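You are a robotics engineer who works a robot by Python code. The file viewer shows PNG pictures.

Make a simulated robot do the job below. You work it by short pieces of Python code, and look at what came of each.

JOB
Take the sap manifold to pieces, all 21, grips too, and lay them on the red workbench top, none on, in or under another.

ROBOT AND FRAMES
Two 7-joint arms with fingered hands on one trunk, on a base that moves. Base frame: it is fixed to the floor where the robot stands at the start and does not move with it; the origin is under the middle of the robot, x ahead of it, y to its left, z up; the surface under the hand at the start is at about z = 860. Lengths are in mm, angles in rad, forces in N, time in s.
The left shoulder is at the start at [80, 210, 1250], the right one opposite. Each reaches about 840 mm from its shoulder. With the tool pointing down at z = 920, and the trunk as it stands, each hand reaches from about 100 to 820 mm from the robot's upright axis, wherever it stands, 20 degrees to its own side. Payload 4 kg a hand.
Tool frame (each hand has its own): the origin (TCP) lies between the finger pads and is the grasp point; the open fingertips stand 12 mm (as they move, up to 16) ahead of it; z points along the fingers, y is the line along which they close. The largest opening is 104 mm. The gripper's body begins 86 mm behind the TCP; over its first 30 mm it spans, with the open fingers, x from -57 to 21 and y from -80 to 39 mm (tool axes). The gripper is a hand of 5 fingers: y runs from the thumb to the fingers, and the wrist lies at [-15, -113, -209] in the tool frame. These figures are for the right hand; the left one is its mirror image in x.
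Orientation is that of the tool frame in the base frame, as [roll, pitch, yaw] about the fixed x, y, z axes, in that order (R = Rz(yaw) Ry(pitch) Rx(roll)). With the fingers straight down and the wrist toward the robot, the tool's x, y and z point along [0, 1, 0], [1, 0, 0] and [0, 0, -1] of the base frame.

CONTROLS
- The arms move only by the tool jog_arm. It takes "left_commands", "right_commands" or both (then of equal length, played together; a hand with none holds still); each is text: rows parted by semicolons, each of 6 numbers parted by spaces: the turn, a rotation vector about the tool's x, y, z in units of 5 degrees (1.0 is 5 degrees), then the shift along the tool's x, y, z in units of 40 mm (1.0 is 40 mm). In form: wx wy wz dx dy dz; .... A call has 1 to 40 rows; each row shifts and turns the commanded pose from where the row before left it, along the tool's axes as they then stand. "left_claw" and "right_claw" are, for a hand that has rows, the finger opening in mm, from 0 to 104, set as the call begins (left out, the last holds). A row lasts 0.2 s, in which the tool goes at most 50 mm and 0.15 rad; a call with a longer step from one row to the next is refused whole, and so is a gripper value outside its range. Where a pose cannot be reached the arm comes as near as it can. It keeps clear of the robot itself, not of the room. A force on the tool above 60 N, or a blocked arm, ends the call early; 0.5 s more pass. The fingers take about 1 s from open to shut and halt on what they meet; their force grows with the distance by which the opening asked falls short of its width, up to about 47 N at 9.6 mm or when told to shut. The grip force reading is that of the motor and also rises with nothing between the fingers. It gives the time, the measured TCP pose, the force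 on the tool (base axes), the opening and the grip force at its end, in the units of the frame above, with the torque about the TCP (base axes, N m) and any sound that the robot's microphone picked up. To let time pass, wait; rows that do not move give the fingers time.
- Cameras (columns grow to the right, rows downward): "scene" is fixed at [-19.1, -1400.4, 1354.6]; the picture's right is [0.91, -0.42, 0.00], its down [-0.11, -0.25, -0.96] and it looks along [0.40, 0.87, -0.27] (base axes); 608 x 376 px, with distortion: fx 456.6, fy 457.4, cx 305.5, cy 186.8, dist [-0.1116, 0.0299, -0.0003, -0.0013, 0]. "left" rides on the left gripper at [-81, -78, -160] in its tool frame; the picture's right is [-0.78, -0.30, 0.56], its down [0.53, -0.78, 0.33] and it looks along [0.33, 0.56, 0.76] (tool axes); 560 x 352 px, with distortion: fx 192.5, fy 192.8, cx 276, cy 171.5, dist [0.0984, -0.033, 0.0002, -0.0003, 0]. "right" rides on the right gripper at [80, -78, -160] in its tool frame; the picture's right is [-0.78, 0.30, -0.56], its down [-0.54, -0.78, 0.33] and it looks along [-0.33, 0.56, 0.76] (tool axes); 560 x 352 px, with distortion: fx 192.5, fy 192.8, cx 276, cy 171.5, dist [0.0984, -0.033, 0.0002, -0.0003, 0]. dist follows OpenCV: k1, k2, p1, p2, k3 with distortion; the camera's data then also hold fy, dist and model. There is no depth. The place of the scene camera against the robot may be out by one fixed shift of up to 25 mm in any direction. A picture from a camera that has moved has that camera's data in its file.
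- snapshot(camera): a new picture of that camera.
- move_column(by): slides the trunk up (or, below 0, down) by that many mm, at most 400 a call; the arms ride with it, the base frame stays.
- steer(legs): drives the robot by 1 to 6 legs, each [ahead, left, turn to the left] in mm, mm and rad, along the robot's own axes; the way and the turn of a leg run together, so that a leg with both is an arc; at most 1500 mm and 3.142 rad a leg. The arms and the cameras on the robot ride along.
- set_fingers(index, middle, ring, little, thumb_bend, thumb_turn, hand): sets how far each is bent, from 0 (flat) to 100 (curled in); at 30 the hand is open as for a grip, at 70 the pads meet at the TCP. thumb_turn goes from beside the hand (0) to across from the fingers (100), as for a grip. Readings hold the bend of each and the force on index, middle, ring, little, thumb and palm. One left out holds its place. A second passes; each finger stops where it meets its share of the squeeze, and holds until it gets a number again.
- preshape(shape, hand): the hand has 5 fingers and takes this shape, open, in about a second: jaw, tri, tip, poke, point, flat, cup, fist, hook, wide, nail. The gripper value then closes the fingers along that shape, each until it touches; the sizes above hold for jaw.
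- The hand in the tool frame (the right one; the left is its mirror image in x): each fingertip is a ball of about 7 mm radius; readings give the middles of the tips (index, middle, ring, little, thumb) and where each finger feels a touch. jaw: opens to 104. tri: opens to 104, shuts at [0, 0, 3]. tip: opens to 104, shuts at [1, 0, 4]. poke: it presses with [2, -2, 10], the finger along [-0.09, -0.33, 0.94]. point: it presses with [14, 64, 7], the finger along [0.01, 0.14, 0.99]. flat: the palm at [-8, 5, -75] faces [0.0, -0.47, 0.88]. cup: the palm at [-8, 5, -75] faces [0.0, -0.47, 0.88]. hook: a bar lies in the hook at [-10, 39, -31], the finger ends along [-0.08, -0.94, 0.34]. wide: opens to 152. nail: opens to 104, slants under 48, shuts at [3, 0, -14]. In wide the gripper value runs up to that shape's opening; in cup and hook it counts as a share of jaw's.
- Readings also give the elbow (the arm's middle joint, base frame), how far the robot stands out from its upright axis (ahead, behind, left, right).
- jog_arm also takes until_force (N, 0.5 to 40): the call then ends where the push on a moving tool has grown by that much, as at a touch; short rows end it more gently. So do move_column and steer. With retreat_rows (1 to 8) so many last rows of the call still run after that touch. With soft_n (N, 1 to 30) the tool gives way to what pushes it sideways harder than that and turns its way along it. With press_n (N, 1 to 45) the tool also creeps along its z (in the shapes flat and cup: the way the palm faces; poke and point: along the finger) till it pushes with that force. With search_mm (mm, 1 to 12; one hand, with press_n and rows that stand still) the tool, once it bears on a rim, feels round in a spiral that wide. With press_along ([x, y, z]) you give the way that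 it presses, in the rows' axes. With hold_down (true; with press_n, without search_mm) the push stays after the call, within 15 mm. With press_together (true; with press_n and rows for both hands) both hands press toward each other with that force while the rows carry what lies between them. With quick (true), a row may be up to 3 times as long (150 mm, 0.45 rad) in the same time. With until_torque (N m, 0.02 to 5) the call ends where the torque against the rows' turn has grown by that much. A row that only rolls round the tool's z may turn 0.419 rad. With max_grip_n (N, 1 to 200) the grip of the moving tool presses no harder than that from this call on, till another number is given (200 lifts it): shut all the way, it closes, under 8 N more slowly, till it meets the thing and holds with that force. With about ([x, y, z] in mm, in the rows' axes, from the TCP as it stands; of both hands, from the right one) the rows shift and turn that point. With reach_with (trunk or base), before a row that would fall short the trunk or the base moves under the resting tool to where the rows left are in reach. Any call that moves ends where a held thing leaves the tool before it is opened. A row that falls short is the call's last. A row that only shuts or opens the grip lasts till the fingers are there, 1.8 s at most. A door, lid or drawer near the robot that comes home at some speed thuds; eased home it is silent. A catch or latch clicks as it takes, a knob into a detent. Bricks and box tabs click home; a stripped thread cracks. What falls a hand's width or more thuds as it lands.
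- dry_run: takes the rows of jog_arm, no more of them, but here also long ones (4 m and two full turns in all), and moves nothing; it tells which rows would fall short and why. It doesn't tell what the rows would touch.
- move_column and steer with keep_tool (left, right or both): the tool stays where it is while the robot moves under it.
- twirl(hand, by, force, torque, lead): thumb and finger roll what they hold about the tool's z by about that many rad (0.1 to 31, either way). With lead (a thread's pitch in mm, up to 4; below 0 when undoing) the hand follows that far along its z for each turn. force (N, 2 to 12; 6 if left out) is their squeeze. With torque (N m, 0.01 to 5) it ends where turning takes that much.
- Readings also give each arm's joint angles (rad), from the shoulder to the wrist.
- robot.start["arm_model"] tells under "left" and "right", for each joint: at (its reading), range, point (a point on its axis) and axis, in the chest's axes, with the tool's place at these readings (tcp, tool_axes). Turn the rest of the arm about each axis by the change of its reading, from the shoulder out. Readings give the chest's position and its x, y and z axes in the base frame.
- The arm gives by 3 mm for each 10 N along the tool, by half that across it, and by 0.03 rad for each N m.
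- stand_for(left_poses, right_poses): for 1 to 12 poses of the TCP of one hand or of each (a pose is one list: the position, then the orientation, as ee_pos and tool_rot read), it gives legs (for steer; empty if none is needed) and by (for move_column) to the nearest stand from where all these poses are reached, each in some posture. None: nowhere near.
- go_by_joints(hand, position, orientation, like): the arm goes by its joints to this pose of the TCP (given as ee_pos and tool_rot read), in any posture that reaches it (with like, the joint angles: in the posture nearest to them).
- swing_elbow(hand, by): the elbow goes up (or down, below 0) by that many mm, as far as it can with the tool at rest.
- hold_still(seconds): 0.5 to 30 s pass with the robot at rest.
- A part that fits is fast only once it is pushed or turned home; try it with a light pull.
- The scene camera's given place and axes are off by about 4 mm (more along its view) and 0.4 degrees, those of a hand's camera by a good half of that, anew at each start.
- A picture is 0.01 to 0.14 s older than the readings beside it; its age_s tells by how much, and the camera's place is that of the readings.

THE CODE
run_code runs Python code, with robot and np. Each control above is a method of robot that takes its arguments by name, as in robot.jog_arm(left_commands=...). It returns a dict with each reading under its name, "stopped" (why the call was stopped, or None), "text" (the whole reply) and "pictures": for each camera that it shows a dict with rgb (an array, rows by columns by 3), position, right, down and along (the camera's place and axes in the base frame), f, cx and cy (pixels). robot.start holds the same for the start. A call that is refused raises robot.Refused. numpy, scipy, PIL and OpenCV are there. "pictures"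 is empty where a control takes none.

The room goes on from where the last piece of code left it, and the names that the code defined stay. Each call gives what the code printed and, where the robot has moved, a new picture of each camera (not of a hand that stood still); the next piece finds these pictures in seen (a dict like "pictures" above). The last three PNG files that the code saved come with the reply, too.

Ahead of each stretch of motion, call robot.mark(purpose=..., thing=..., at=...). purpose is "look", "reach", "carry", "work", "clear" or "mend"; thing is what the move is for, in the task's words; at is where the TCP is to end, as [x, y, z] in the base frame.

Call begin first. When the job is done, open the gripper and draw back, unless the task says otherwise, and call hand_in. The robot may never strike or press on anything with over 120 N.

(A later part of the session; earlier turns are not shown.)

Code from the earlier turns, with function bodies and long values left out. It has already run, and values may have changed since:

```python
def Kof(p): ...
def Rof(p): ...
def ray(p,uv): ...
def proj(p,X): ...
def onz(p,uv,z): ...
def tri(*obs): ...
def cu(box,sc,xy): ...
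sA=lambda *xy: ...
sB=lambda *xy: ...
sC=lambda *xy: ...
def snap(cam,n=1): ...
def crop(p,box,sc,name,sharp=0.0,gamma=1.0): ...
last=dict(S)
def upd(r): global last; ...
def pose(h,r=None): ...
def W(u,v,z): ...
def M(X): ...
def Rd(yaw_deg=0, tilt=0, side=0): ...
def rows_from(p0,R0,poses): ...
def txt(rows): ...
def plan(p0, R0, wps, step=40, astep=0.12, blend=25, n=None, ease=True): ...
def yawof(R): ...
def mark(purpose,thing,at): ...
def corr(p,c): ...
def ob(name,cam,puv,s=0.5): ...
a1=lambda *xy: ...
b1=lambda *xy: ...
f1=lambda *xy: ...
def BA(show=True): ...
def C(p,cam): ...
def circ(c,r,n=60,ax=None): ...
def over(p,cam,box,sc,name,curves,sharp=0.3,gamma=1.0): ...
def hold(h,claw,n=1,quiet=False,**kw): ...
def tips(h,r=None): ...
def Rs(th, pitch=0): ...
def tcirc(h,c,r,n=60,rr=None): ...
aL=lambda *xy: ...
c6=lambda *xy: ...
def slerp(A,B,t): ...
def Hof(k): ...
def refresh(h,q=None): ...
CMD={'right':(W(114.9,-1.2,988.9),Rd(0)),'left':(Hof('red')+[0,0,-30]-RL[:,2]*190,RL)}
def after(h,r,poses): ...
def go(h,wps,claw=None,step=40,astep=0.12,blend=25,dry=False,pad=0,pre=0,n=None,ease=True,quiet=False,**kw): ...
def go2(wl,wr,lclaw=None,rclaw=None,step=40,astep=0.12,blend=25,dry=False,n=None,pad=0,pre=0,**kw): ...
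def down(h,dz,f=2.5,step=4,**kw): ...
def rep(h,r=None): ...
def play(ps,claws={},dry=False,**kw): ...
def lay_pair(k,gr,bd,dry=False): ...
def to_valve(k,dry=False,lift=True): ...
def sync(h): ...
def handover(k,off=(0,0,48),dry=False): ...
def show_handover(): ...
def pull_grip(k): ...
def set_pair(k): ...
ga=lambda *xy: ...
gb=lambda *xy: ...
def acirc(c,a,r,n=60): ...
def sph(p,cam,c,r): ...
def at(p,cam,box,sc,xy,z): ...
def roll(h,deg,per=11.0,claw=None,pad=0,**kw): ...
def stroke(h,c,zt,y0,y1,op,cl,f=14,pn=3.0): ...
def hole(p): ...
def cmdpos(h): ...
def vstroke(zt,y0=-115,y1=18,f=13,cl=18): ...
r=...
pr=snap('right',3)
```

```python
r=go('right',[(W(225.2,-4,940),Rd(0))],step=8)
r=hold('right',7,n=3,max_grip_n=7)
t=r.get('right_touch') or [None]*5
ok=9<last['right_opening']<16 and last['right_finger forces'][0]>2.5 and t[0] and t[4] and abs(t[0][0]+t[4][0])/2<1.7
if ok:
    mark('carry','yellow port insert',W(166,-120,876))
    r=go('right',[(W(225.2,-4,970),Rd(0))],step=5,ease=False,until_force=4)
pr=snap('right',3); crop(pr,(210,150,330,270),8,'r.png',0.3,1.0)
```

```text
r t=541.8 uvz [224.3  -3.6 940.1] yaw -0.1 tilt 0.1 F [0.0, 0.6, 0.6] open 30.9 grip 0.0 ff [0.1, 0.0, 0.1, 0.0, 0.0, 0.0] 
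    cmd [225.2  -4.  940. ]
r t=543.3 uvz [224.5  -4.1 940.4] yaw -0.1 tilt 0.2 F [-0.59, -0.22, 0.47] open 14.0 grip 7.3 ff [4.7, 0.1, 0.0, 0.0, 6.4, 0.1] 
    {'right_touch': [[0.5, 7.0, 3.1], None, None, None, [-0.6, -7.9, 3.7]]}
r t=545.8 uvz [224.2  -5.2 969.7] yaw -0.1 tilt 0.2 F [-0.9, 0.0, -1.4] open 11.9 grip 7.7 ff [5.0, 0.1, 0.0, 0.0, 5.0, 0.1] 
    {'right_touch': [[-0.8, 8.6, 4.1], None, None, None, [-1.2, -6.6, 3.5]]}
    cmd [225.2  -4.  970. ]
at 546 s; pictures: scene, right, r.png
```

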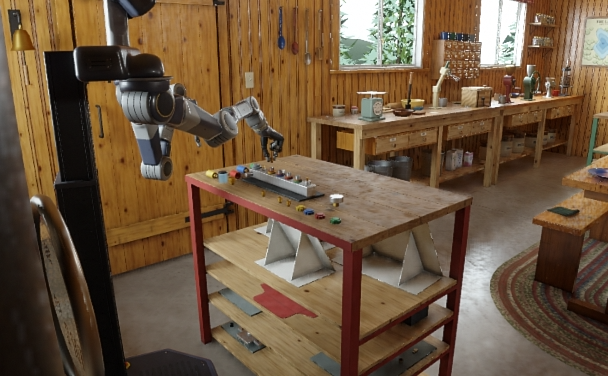

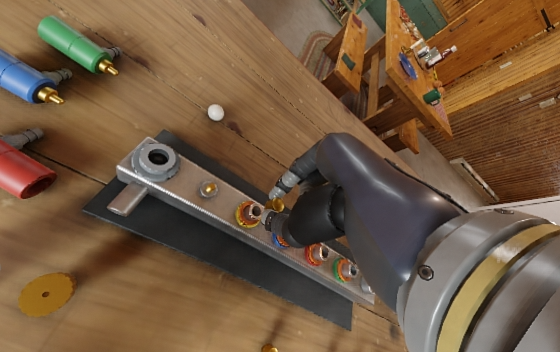

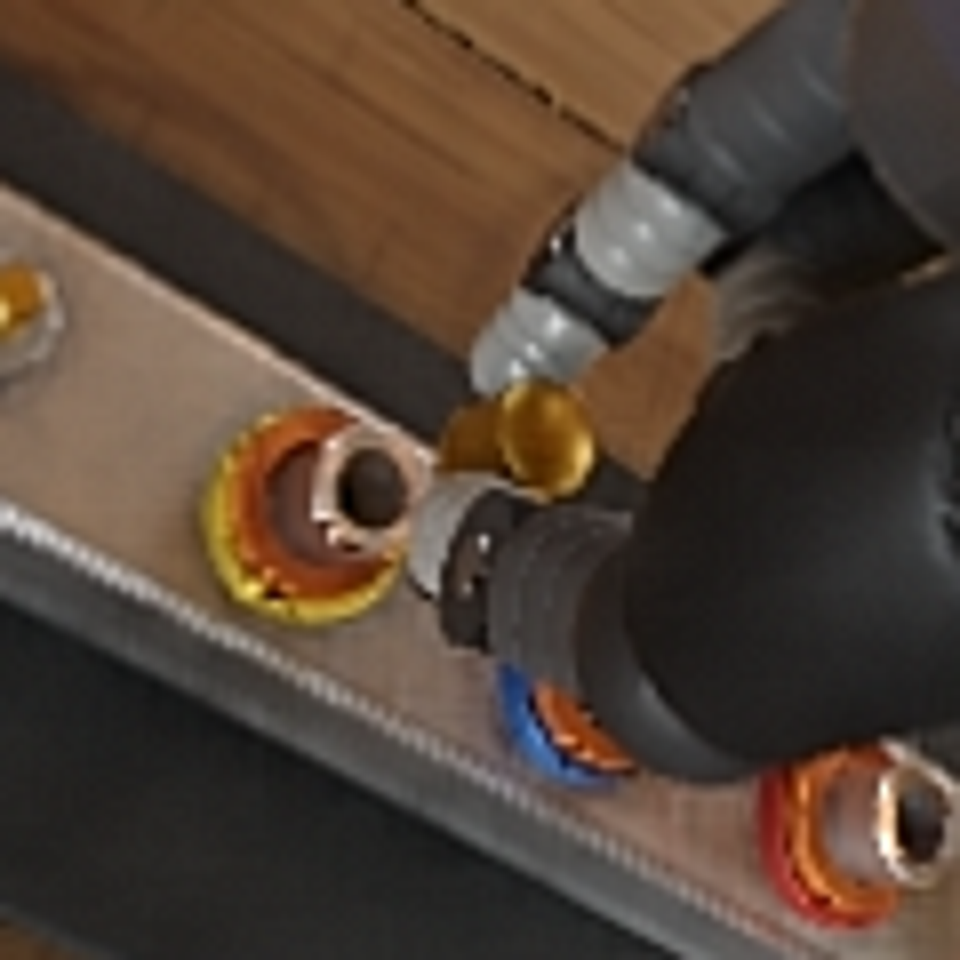

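```python
r=go('right',[(W(200,-60,962),Rd(0)),(W(166,-120,918),Rd(0)),(W(166,-120,884),Rd(0))],step=22)
if not r['stopped'] and last['right_finger forces'][0]>1:
    r=down('right',12,f=1.5,step=2)
    if r['stopped'] and 'changed by' in r['stopped']:
        mark('clear','yellow port insert',W(166,-120,915))
        r=hold('right',30,n=2)
pr=snap('right',3); crop(pr,(210,150,330,270),6,'r.png',0.3,1.0)
pr=snap('right',8); crop(pr,(150,0,330,110),7,'r2.png',0.4,1.0)
```

```text
r t=548.5 uvz [ 167.  -119.6  883.8] yaw -0.1 tilt 0.1 F [0.0, 0.1, -0.2] open 11.9 grip 7.1 ff [5.1, 0.0, 0.0, 0.1, 5.1, 0.0] 
    {'right_touch': [[-0.3, 7.7, 3.8], None, None, None, [-1.4, -7.3, 2.3]]}
    cmd [ 166. -120.  884.]
r t=550.4 uvz [ 167.7 -120.2  875.7] yaw -0.1 tilt 0.1 F [0.4, 0.4, 0.5] open 12.4 grip 6.9 ff [5.4, 0.0, 0.1, 0.0, 5.3, 0.0] STOP: stopped in row 6 (right hand): the force on the tool changed by as much as was asked; the commanded pose now l
    {'right_touch': [[-1.9, 8.1, 3.6], None, None, None, [-0.6, -7.0, 3.1]]}
    cmd [ 166.  -120.   875.7]
r t=552.1 uvz [ 167.8 -120.2  875.5] yaw -0.1 tilt 0.1 F [0.16, -0.1, 0.26] open 30.6 grip 0.0 ff [0.0, 0.1, 0.0, 0.0, 0.0, 0.1]
at 552 s; pictures: scene, right, r.png, r2.png
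```

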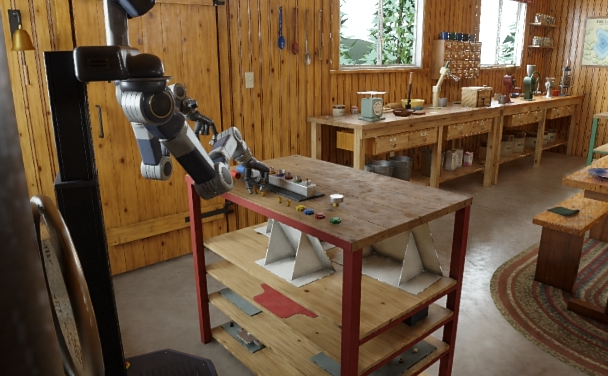

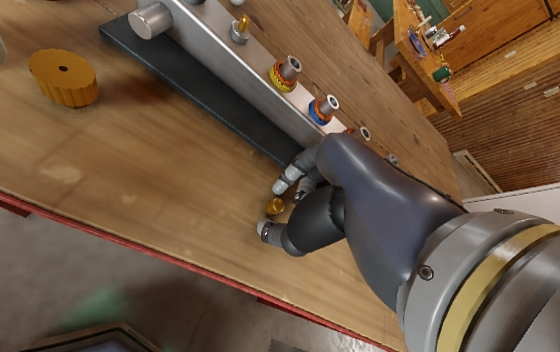

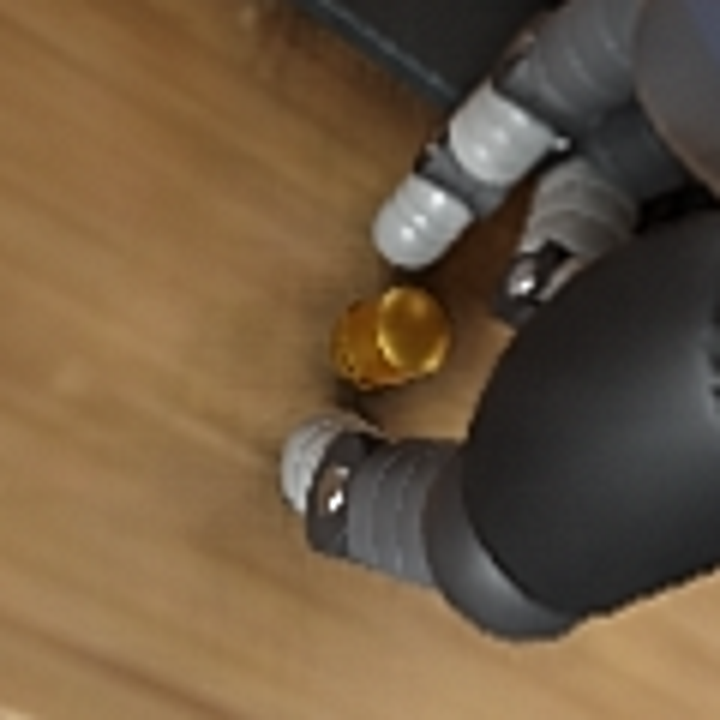

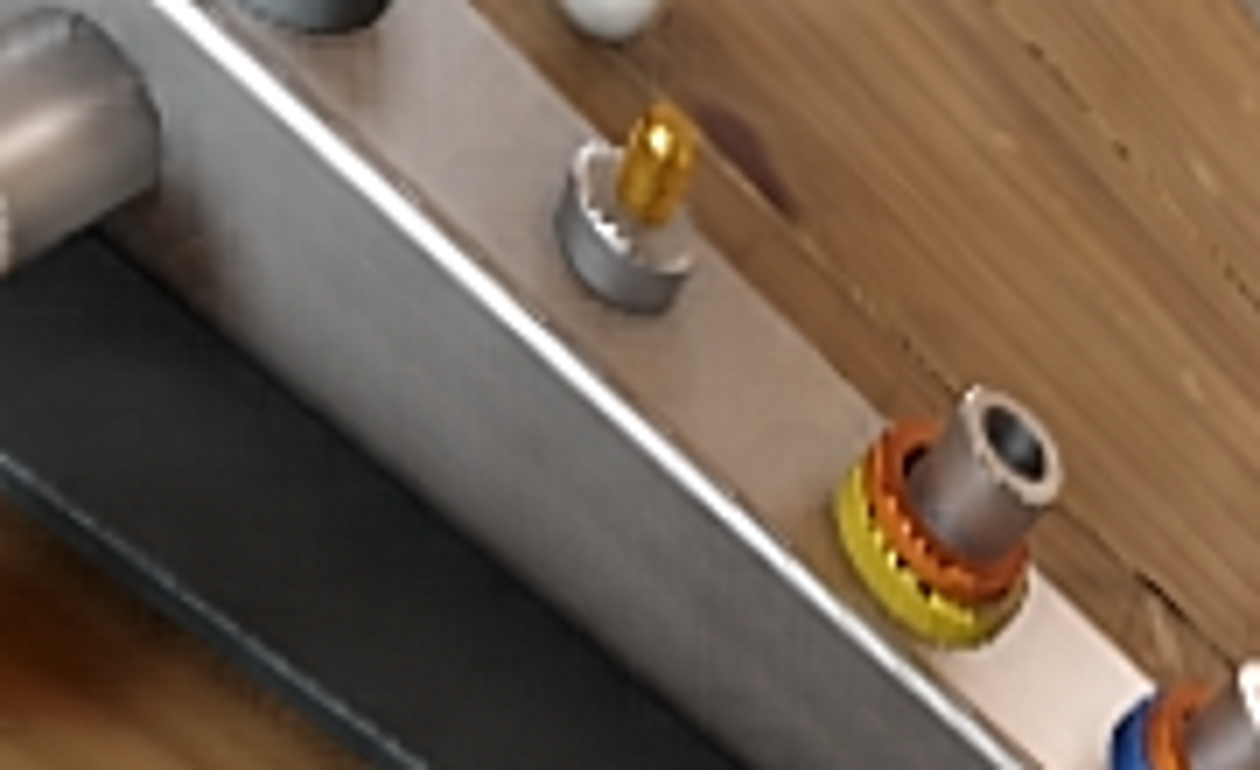

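```python
pr=snap('right',10)
c=(224,-3.8)
cv=[(circ(W(*c,930),8.8),'lime'),(circ(W(*c,906),16.3),'cyan'),(circ(W(*c,911.5),16.3),'blue'),(circ(W(c[0]+1,c[1]-0.5,915),14.5),'magenta')]
over(pr,'right',(260,45,312,100),18,'r.png',cv,sharp=0.5)
crop(pr,(260,45,312,100),18,'r0.png',0.5,0.9)
c=(168,-4.8)
cv=[(circ(W(*c,930),8.8),'lime'),(circ(W(*c,906),16.3),'cyan'),(circ(W(*c,911.5),16.3),'yellow'),(circ(W(c[0],c[1],915),14.5),'magenta')]
over(pr,'right',(300,85,348,133),18,'r1.png',cv,sharp=0.5)
prs_side=pr
```

```text
at 552 s; pictures: r.png, r0.png, r1.png
```

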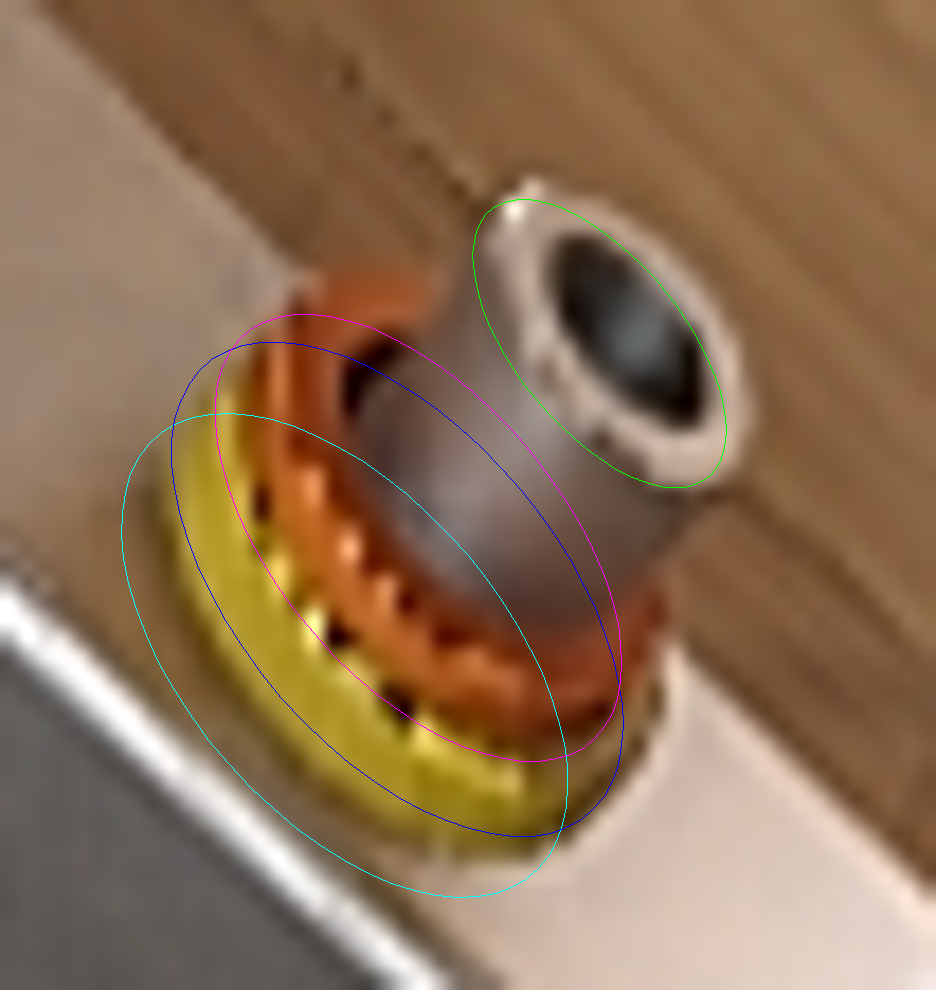

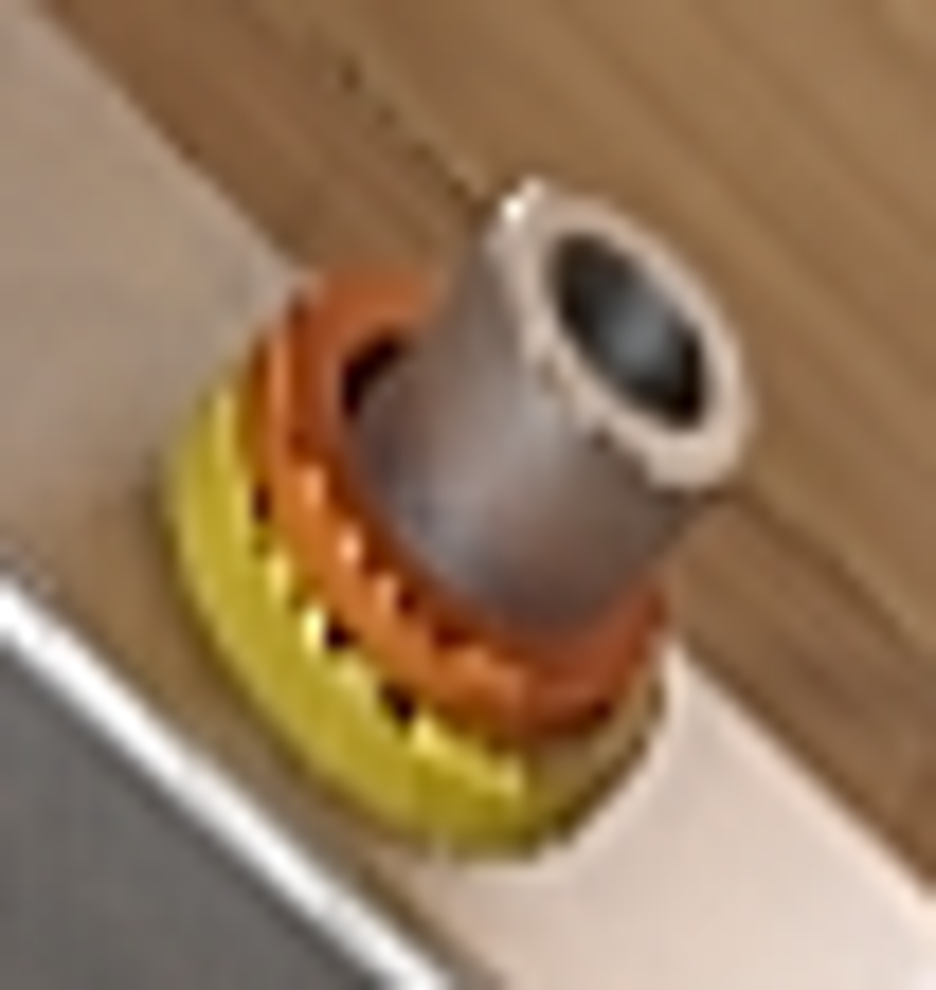

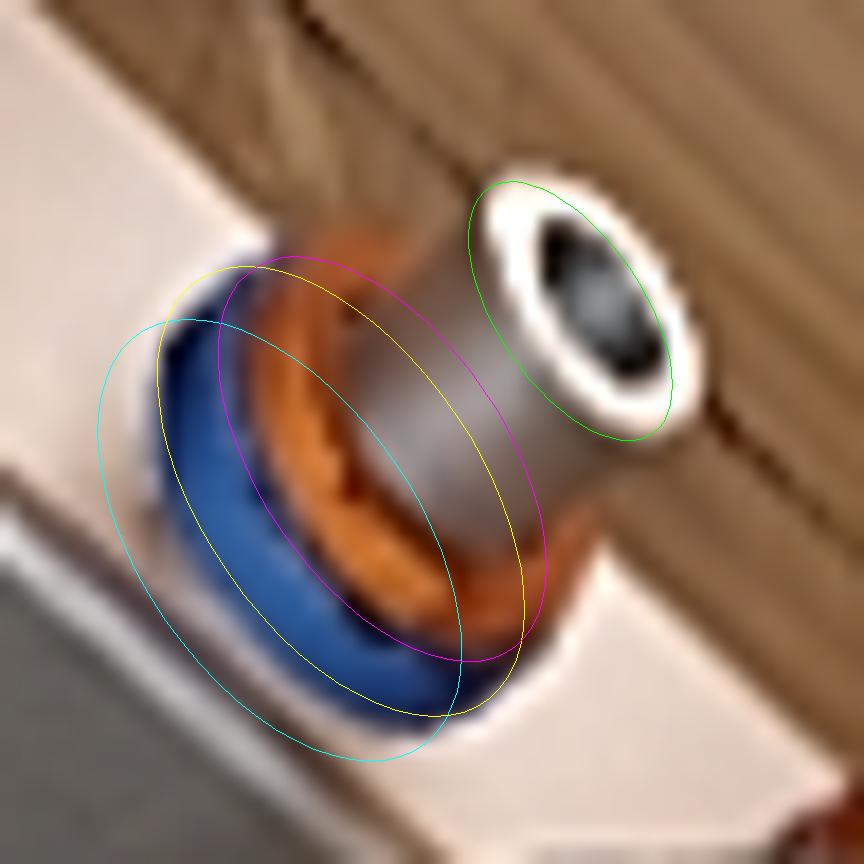

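```python
mark('reach','yellow port washer',W(222,-3.6,915))
r=go('right',[(W(166,-120,925),Rd(0)),(W(195,-65,968),Rd(0)),(W(222.5,-3.6,968),Rd(0))],step=30,blend=20)
r=upd(robot.preshape(shape='nail',hand='right')); rep('right'); print(np.array(last['right_fingertips']))
r=go('right',[(W(222.5,-3.6,945),Rd(0))],claw=41,step=8,pre=1)
print(np.array(last['right_fingertips']), last['right_bend'])
pr=snap('right',5); crop(pr,(210,150,330,270),8,'r.png',0.3,1.0)
ps=snap('scene',5); crop(ps,(240,125,310,190),13,'s.png',0.3,1.0)
```

```text
r t=554.4 uvz [222.4  -4.  967.4] yaw -0.1 tilt 0.2 F [-0.3, -0.1, -0.5] open 30.6 grip 0.0 ff [0.1, 0.0, 0.1, 0.0, 0.1, 0.1] 
    cmd [222.5  -3.6 968. ]
r t=555.2 uvz [222.6  -4.  967.2] yaw -0.1 tilt 0.1 F [0.1, -0.6, -0.8] open 97.4 grip 0.1 ff [0.0, 0.0, 0.0, 0.0, 0.0, 0.0] 
[[  1.   58.    2.2]
 [ -8.8  -4.5 -46.7]
 [-24.9  -7.9 -55.6]
 [-36.1  -9.5 -61.8]
 [  0.2 -58.2   2.1]]
r t=558.0 uvz [222.6  -3.1 943.5] yaw -0.1 tilt 0.1 F [0.0, 0.1, -0.4] open 41.6 grip 0.1 ff [0.0, 0.1, 0.0, 0.0, 0.0, 0.0] 
    cmd [222.5  -3.6 945. ]
[[  0.5  27.2 -14.1]
 [ -8.8  -4.5 -46.7]
 [-24.9  -7.9 -55.6]
 [-36.1  -9.5 -61.8]
 [  0.9 -29.1 -15.6]] [64.0, 93.0, 95.0, 96.0, 41.0, 100.0]
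at 558 s; pictures: scene, right, r.png, s.png
```

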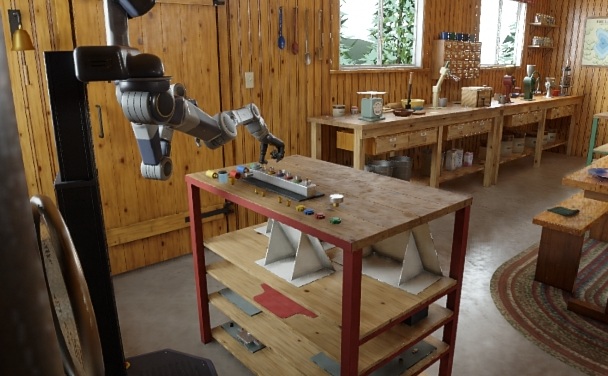

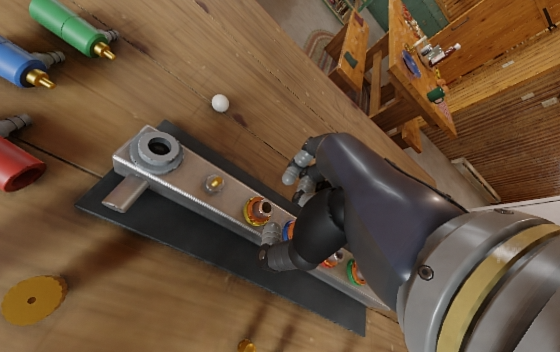

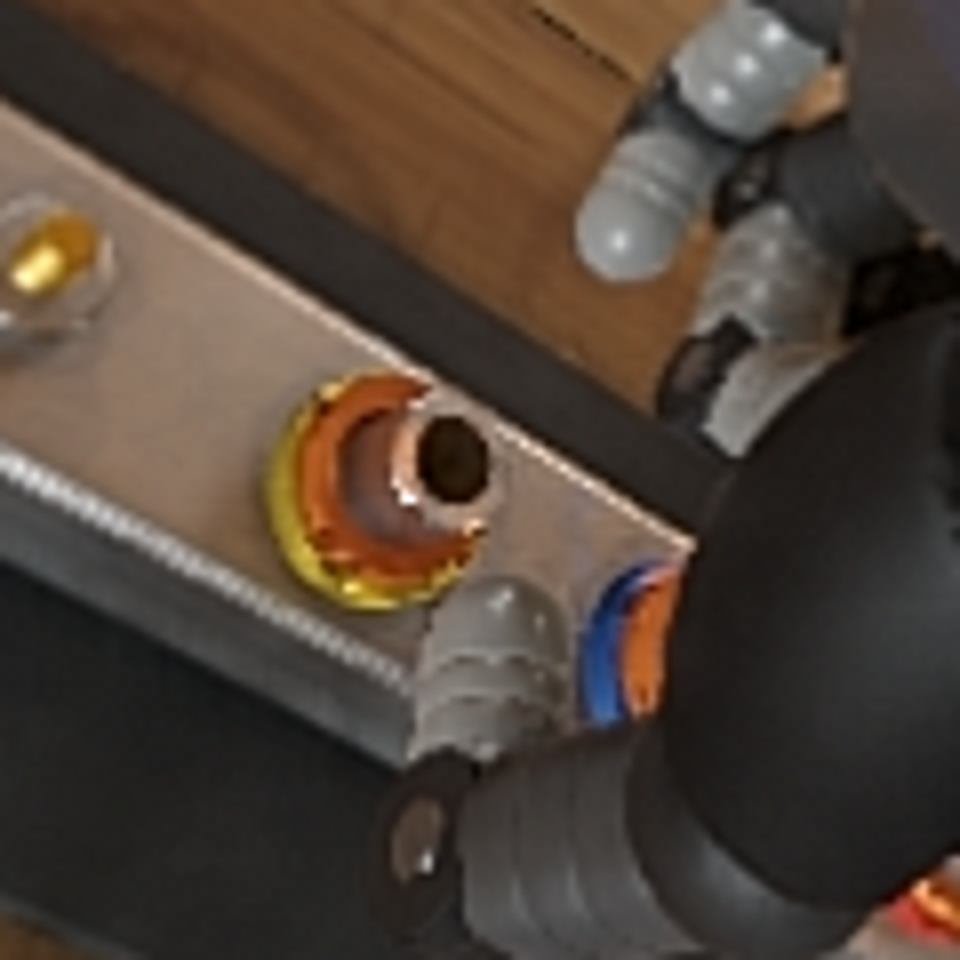

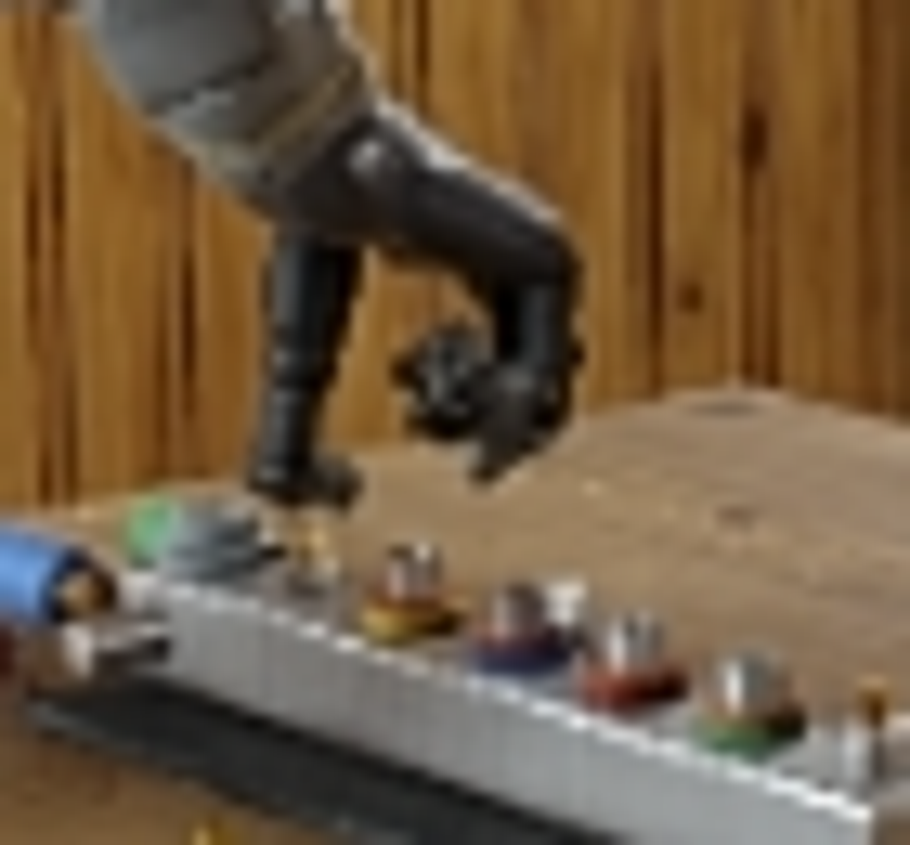

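```python
box=(232,185,285,238)
c=(223.7,-3.4)
cv=[(circ(W(*c,931),8.8),'lime'),(circ(W(*c,908.5),16.3),'cyan'),(circ(W(c[0]+0.5,c[1]+0.5,917.5),14.3),'magenta')]
over(pr,'right',box,18,'r.png',cv,sharp=0.5)
print(M(cmdpos('right')))
```

```text
[221.9  -3.8 944. ]
at 558 s; pictures: scene, r.png
```

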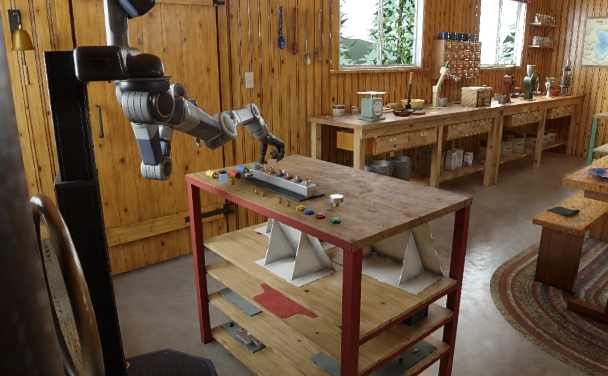

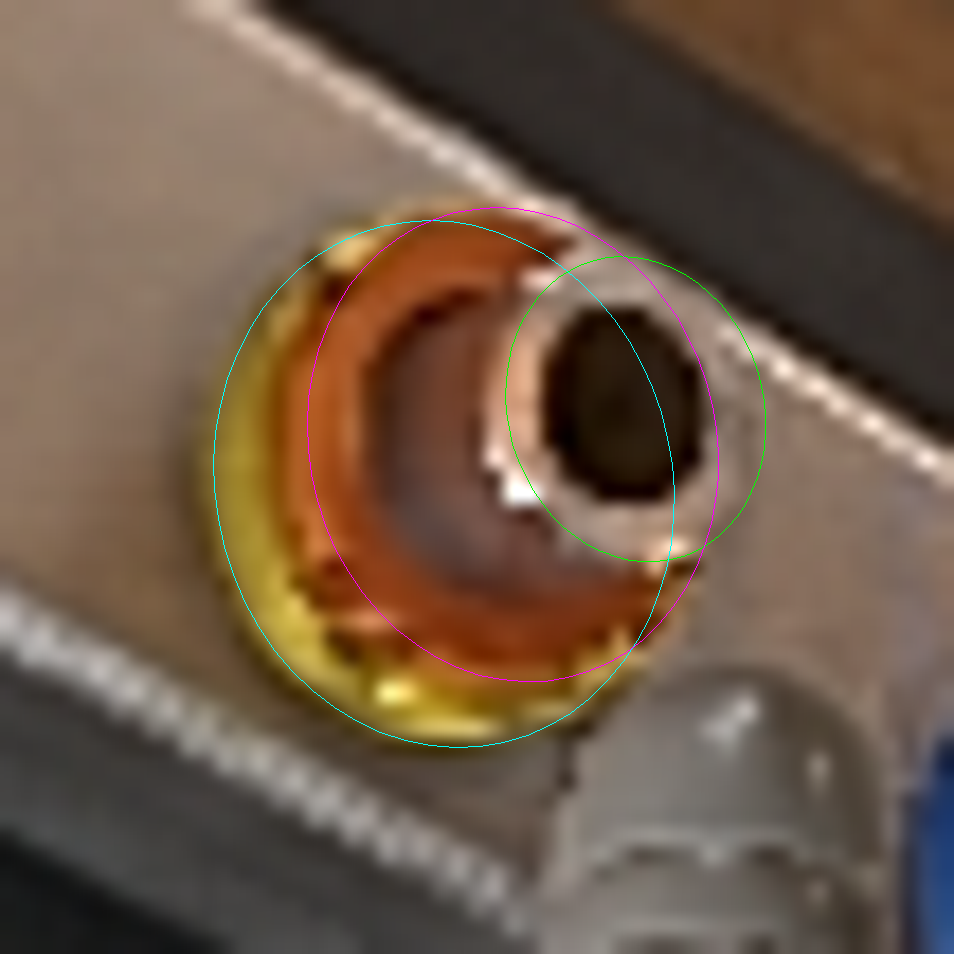

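```python
r=go('right',[(W(224.2,-2.4,916),Rd(0))],step=15)
r=down('right',12,f=2.0,step=3)
print(tips('right')[[0,4]])
pr=snap('right',5)
box=(250,160,320,245)
c=(224.3,-3.3)
T=tips('right')
cv=[(circ(W(*c,931),8.8),'lime'),(circ(W(*c,908.5),16.3),'cyan'),(circ(W(c[0]+0.5,c[1]+0.3,917.5),14.3),'magenta'),(np.array([W(*T[0]),W(*T[4])]),'white')]
over(pr,'right',box,11,'r.png',cv,sharp=0.4)
ps=snap('scene',5); crop(ps,(240,135,310,200),13,'s.png',0.3,1.0)
```

```text
r t=559.8 uvz [222.5  -2.3 914.3] yaw -0.1 tilt 0.2 F [0.9, -0.2, 0.8] open 41.6 grip 0.1 ff [0.0, 0.0, 0.0, 0.0, 0.0, 0.1] 
    cmd [224.2  -2.4 916. ]
r t=561.4 uvz [222.4  -3.  907.1] yaw -0.1 tilt 0.1 F [0.3, -0.5, 0.7] open 41.2 grip 0.1 ff [0.0, 1.2, 0.0, 0.0, 0.0, 0.1] STOP: stopped in row 5 (right hand): the force on the tool changed by as much as was asked; the commanded pose now l
    {'right_touch': [None, [-6.4, 1.8, -24.2], None, None, None]}
    cmd [224.2  -2.4 907.1]
[[222.8  24.2 921.2]
 [223.3 -32.1 922.7]]
at 561 s; pictures: scene, right, r.png, s.png
```

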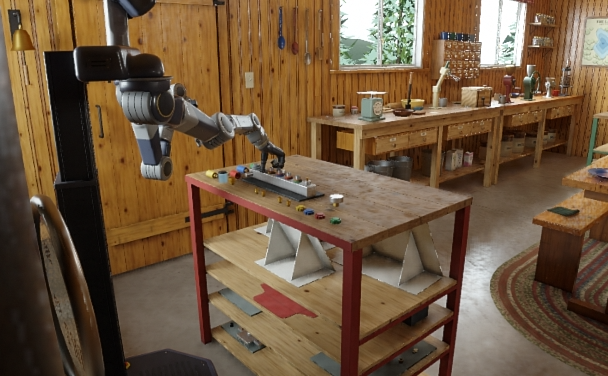

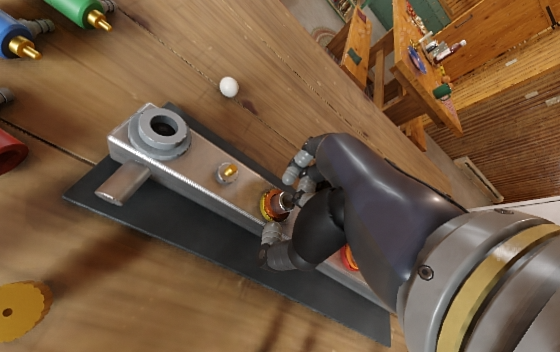

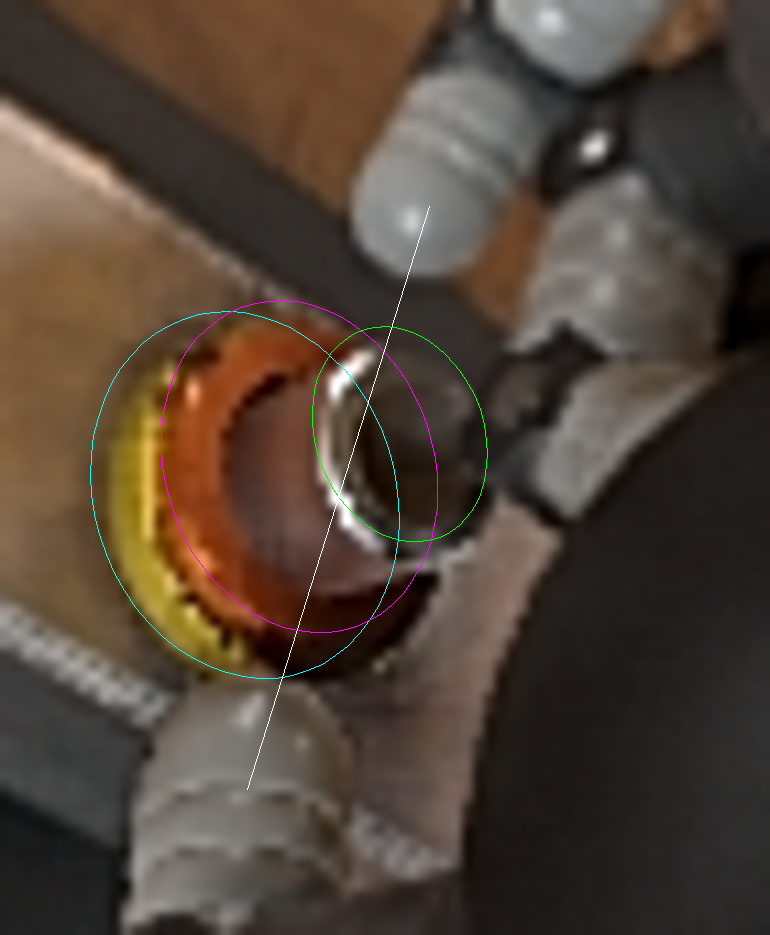

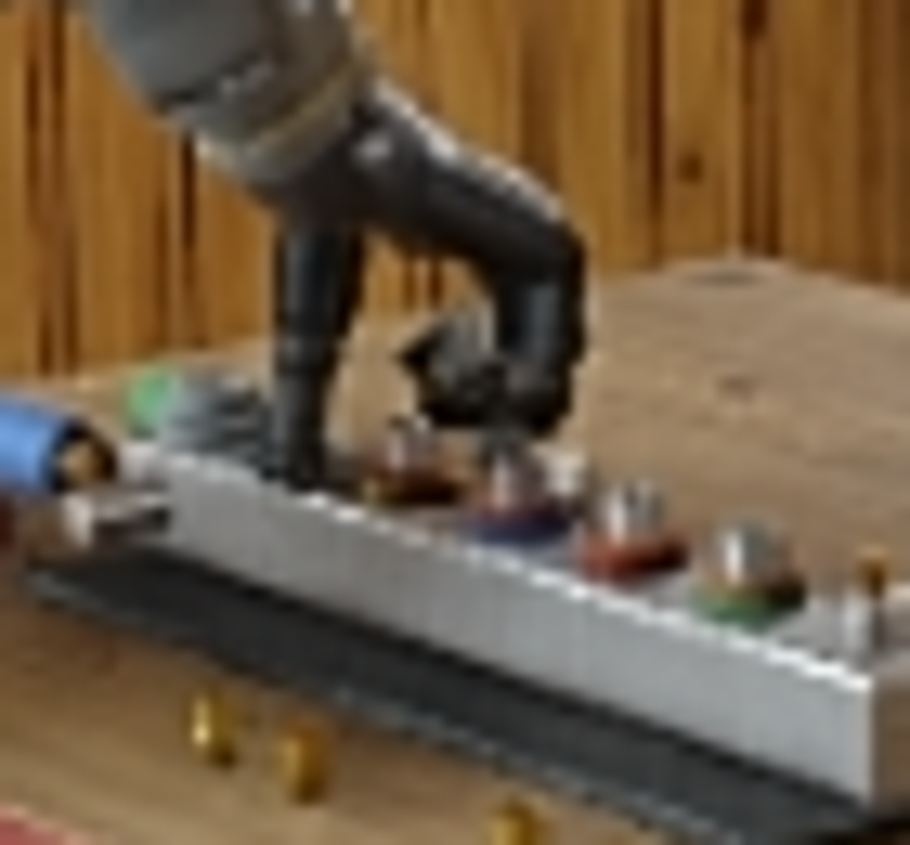

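```python
r=hold('right',22,n=4,max_grip_n=5)
print(np.array(last['right_fingertips'])[[0,4]], tips('right')[[0,4]])
pr=snap('right',5); crop(pr,(250,160,320,245),11,'r.png',0.4,0.9)
```

```text
r t=563.3 uvz [223.6  -3.3 908.3] yaw 0.0 tilt 0.2 F [-0.69, -1.3, 1.61] open 25.8 grip 4.7 ff [5.2, 0.0, 0.0, 0.0, 8.0, 0.0] 
    {'right_touch': [[0.8, 15.1, -7.9], None, None, None, [1.8, -16.9, -7.1]]}
[[  1.8  18.4 -14. ]
 [  1.6 -22.1 -14.5]] [[225.4  15.2 922.2]
 [225.2 -25.3 922.9]]
at 563 s; pictures: scene, right, r.png
```

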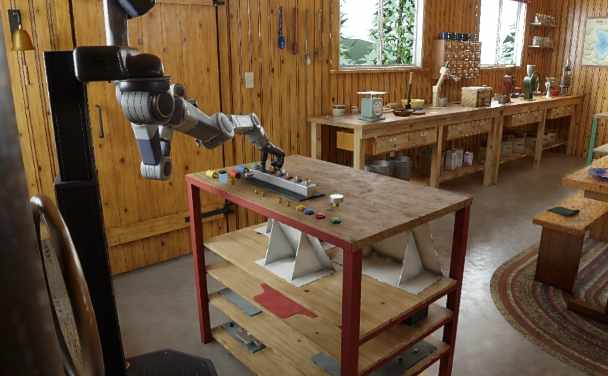

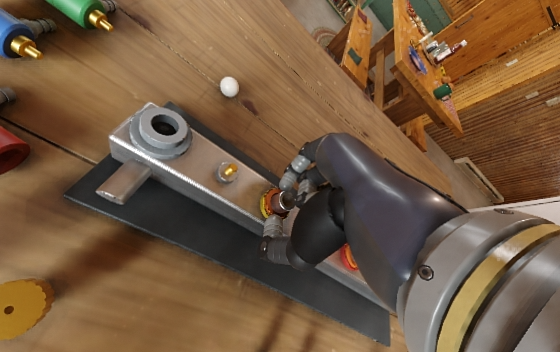

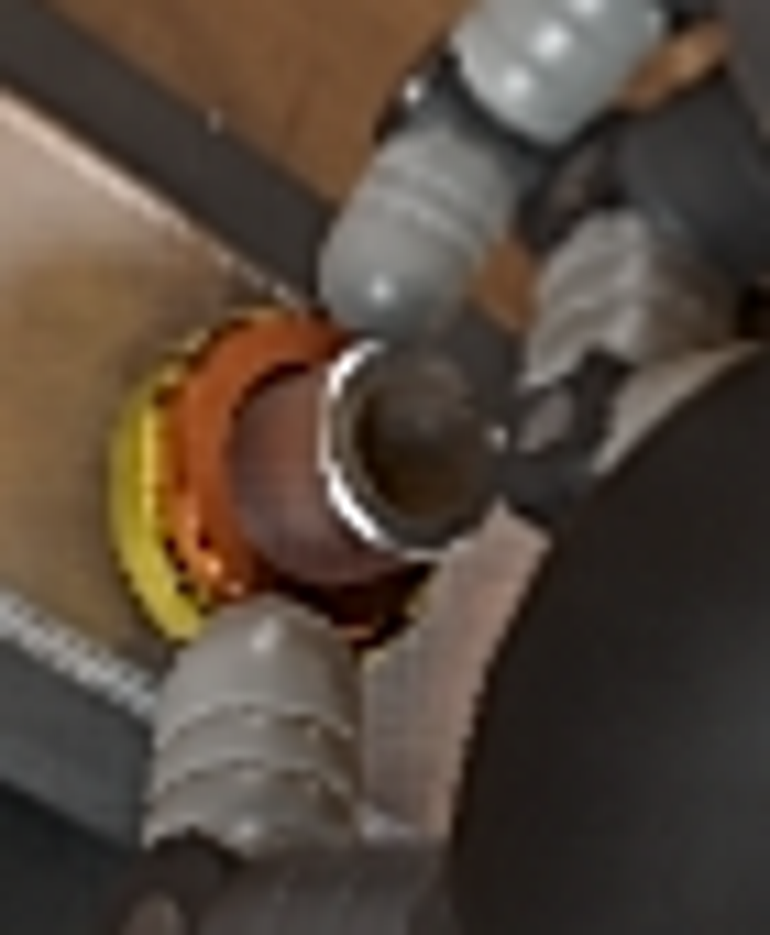

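```python
mark('carry','yellow port washer',W(262,-120,868))
p,R=CMD['right']
r=go('right',[(p+[0,0,4],None)],step=0.7,ease=False)
print(np.array(last['right_fingertips'])[[0,4]], tips('right')[[0,4]])
pr=snap('right',5); crop(pr,(250,160,320,245),11,'r.png',0.4,0.9)
```

```text
r t=565.0 uvz [223.8  -2.5 911.7] yaw -0.1 tilt 0.1 F [-0.3, -1.0, -0.8] open 22.8 grip 3.0 ff [2.7, 0.0, 0.1, 0.0, 2.8, 0.0] 
    {'right_touch': [[-1.4, 12.2, -8.1], None, None, None, [4.2, -15.1, -8.8]]}
    cmd [224.2  -2.4 911.1]
[[  2.8  17.2 -14. ]
 [  2.1 -21.  -15. ]] [[226.6  14.7 925.7]
 [225.9 -23.5 926.7]]
at 565 s; pictures: scene, right, r.png
```

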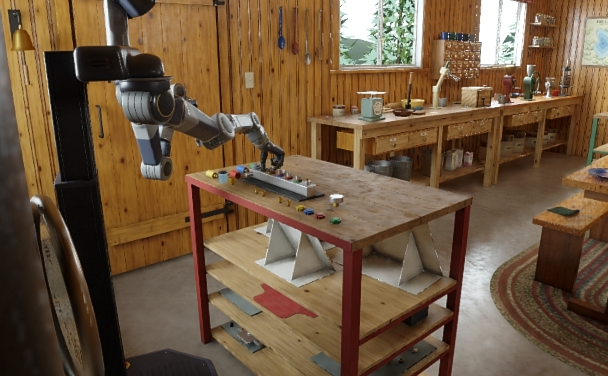

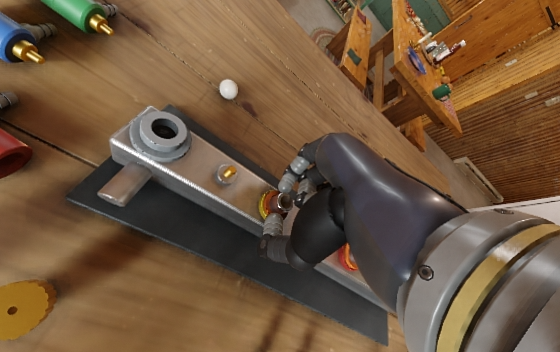

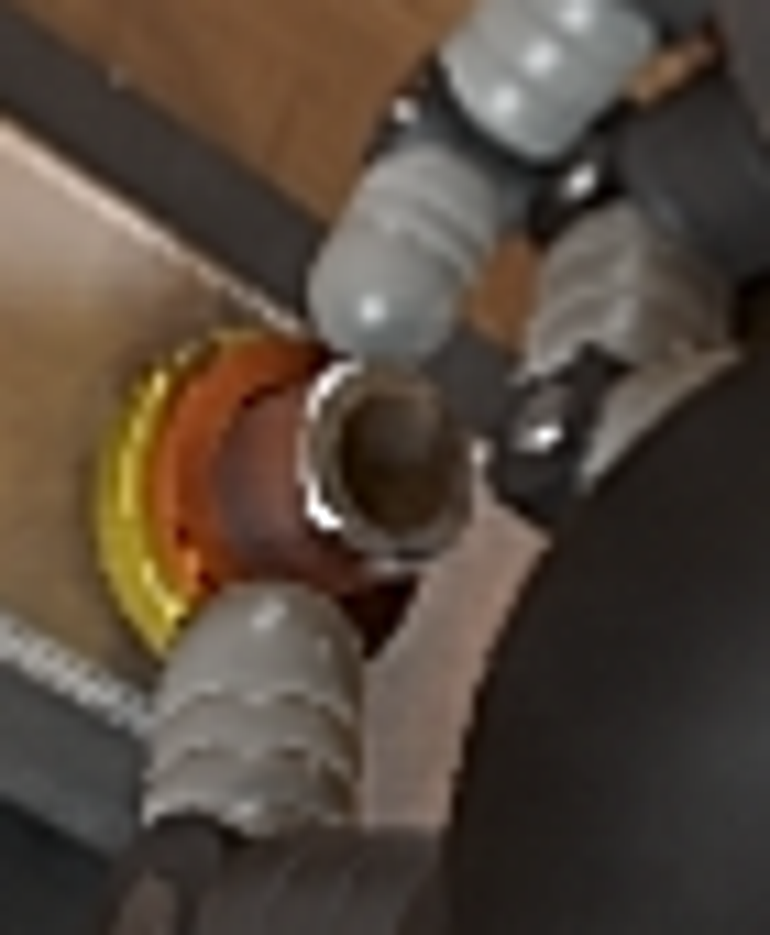

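```python
p,R=CMD['right']
r=go('right',[(p+[0,0,8],None)],step=1.5,ease=False,claw=18,max_grip_n=5,pre=1)
print(np.array(last['right_fingertips'])[[0,4]], tips('right')[[0,4]])
pr=snap('right',5); crop(pr,(250,160,320,245),11,'r.png',0.4,0.9)
```

```text
r t=566.8 uvz [223.   -2.2 919.7] yaw -0.1 tilt 0.1 F [0.2, -0.5, 0.6] open 22.6 grip 3.3 ff [2.7, 0.1, 0.0, 0.0, 2.7, 0.0] 
    {'right_touch': [[-0.2, 11.8, -8.1], None, None, None, [3.4, -16.0, -7.5]]}
    cmd [224.2  -2.4 919.1]
[[  2.8  17.2 -14. ]
 [  2.1 -21.  -15. ]] [[225.8  15.  933.7]
 [225.1 -23.2 934.7]]
at 567 s; pictures: scene, right, r.png
```

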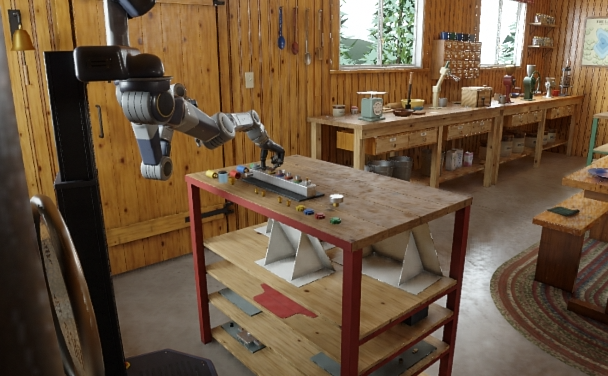

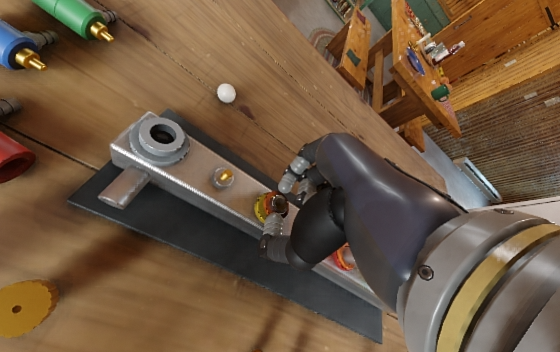

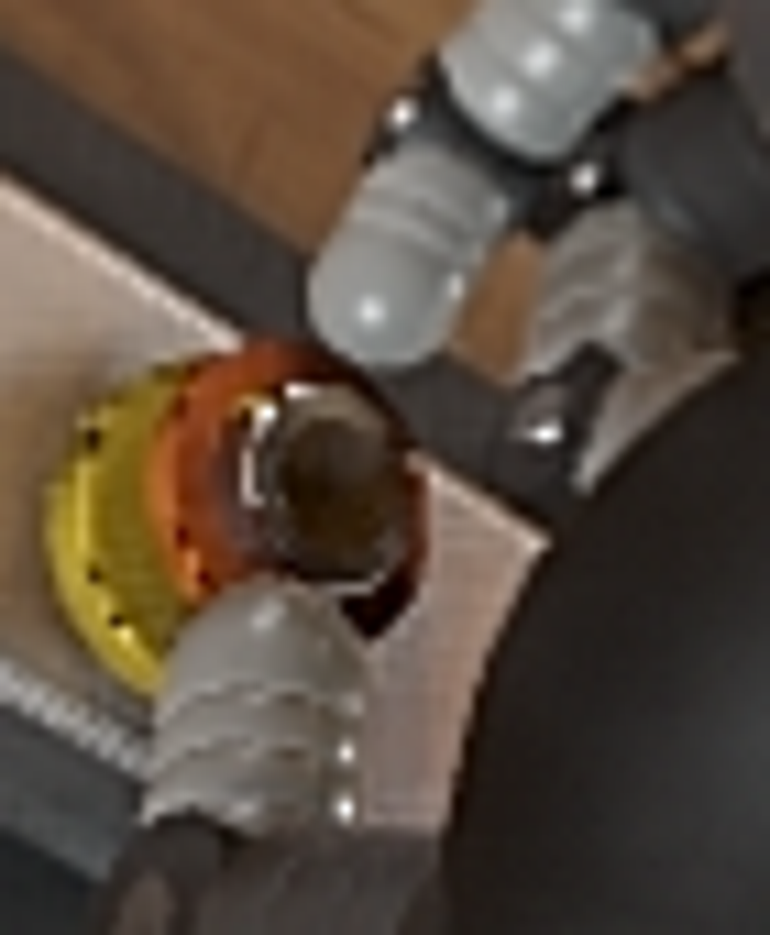

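```python
p,R=CMD['right']
r=go('right',[(p+[0,0,16],None)],step=3,ease=False)
if not r['stopped'] and last['right_finger forces'][0]>1:
    mark('carry','yellow port washer',W(276,-120,855))
    r=go('right',[(W(245,-65,935),Rd(0)),(W(276,-120,900),Rd(0)),(W(276,-120,865),Rd(0))],step=18)
pr=snap('right',5); crop(pr,(230,150,330,260),9,'r.png',0.4,0.9)
ps=snap('scene',5); crop(ps,(215,140,295,205),12,'s.png',0.3,1.0)
```

```text
r t=568.2 uvz [224.   -3.  935.2] yaw -0.1 tilt 0.1 F [0.4, -0.2, -0.9] open 22.6 grip 3.9 ff [2.8, 0.1, 0.0, 0.0, 2.8, 0.1] 
    {'right_touch': [[-1.4, 12.1, -8.3], None, None, None, [3.6, -16.3, -8.1]]}
    cmd [224.2  -2.4 935.1]
r t=570.9 uvz [ 274.8 -120.7  865.8] yaw -0.1 tilt 0.1 F [-0.4, 0.4, 0.9] open 22.6 grip 3.2 ff [2.8, 0.0, 0.0, 0.1, 2.7, 0.1] 
    {'right_touch': [[-0.9, 11.8, -7.9], None, None, None, [3.6, -16.0, -8.2]]}
    cmd [ 276. -120.  865.]
at 571 s; pictures: scene, right, r.png, s.png
```

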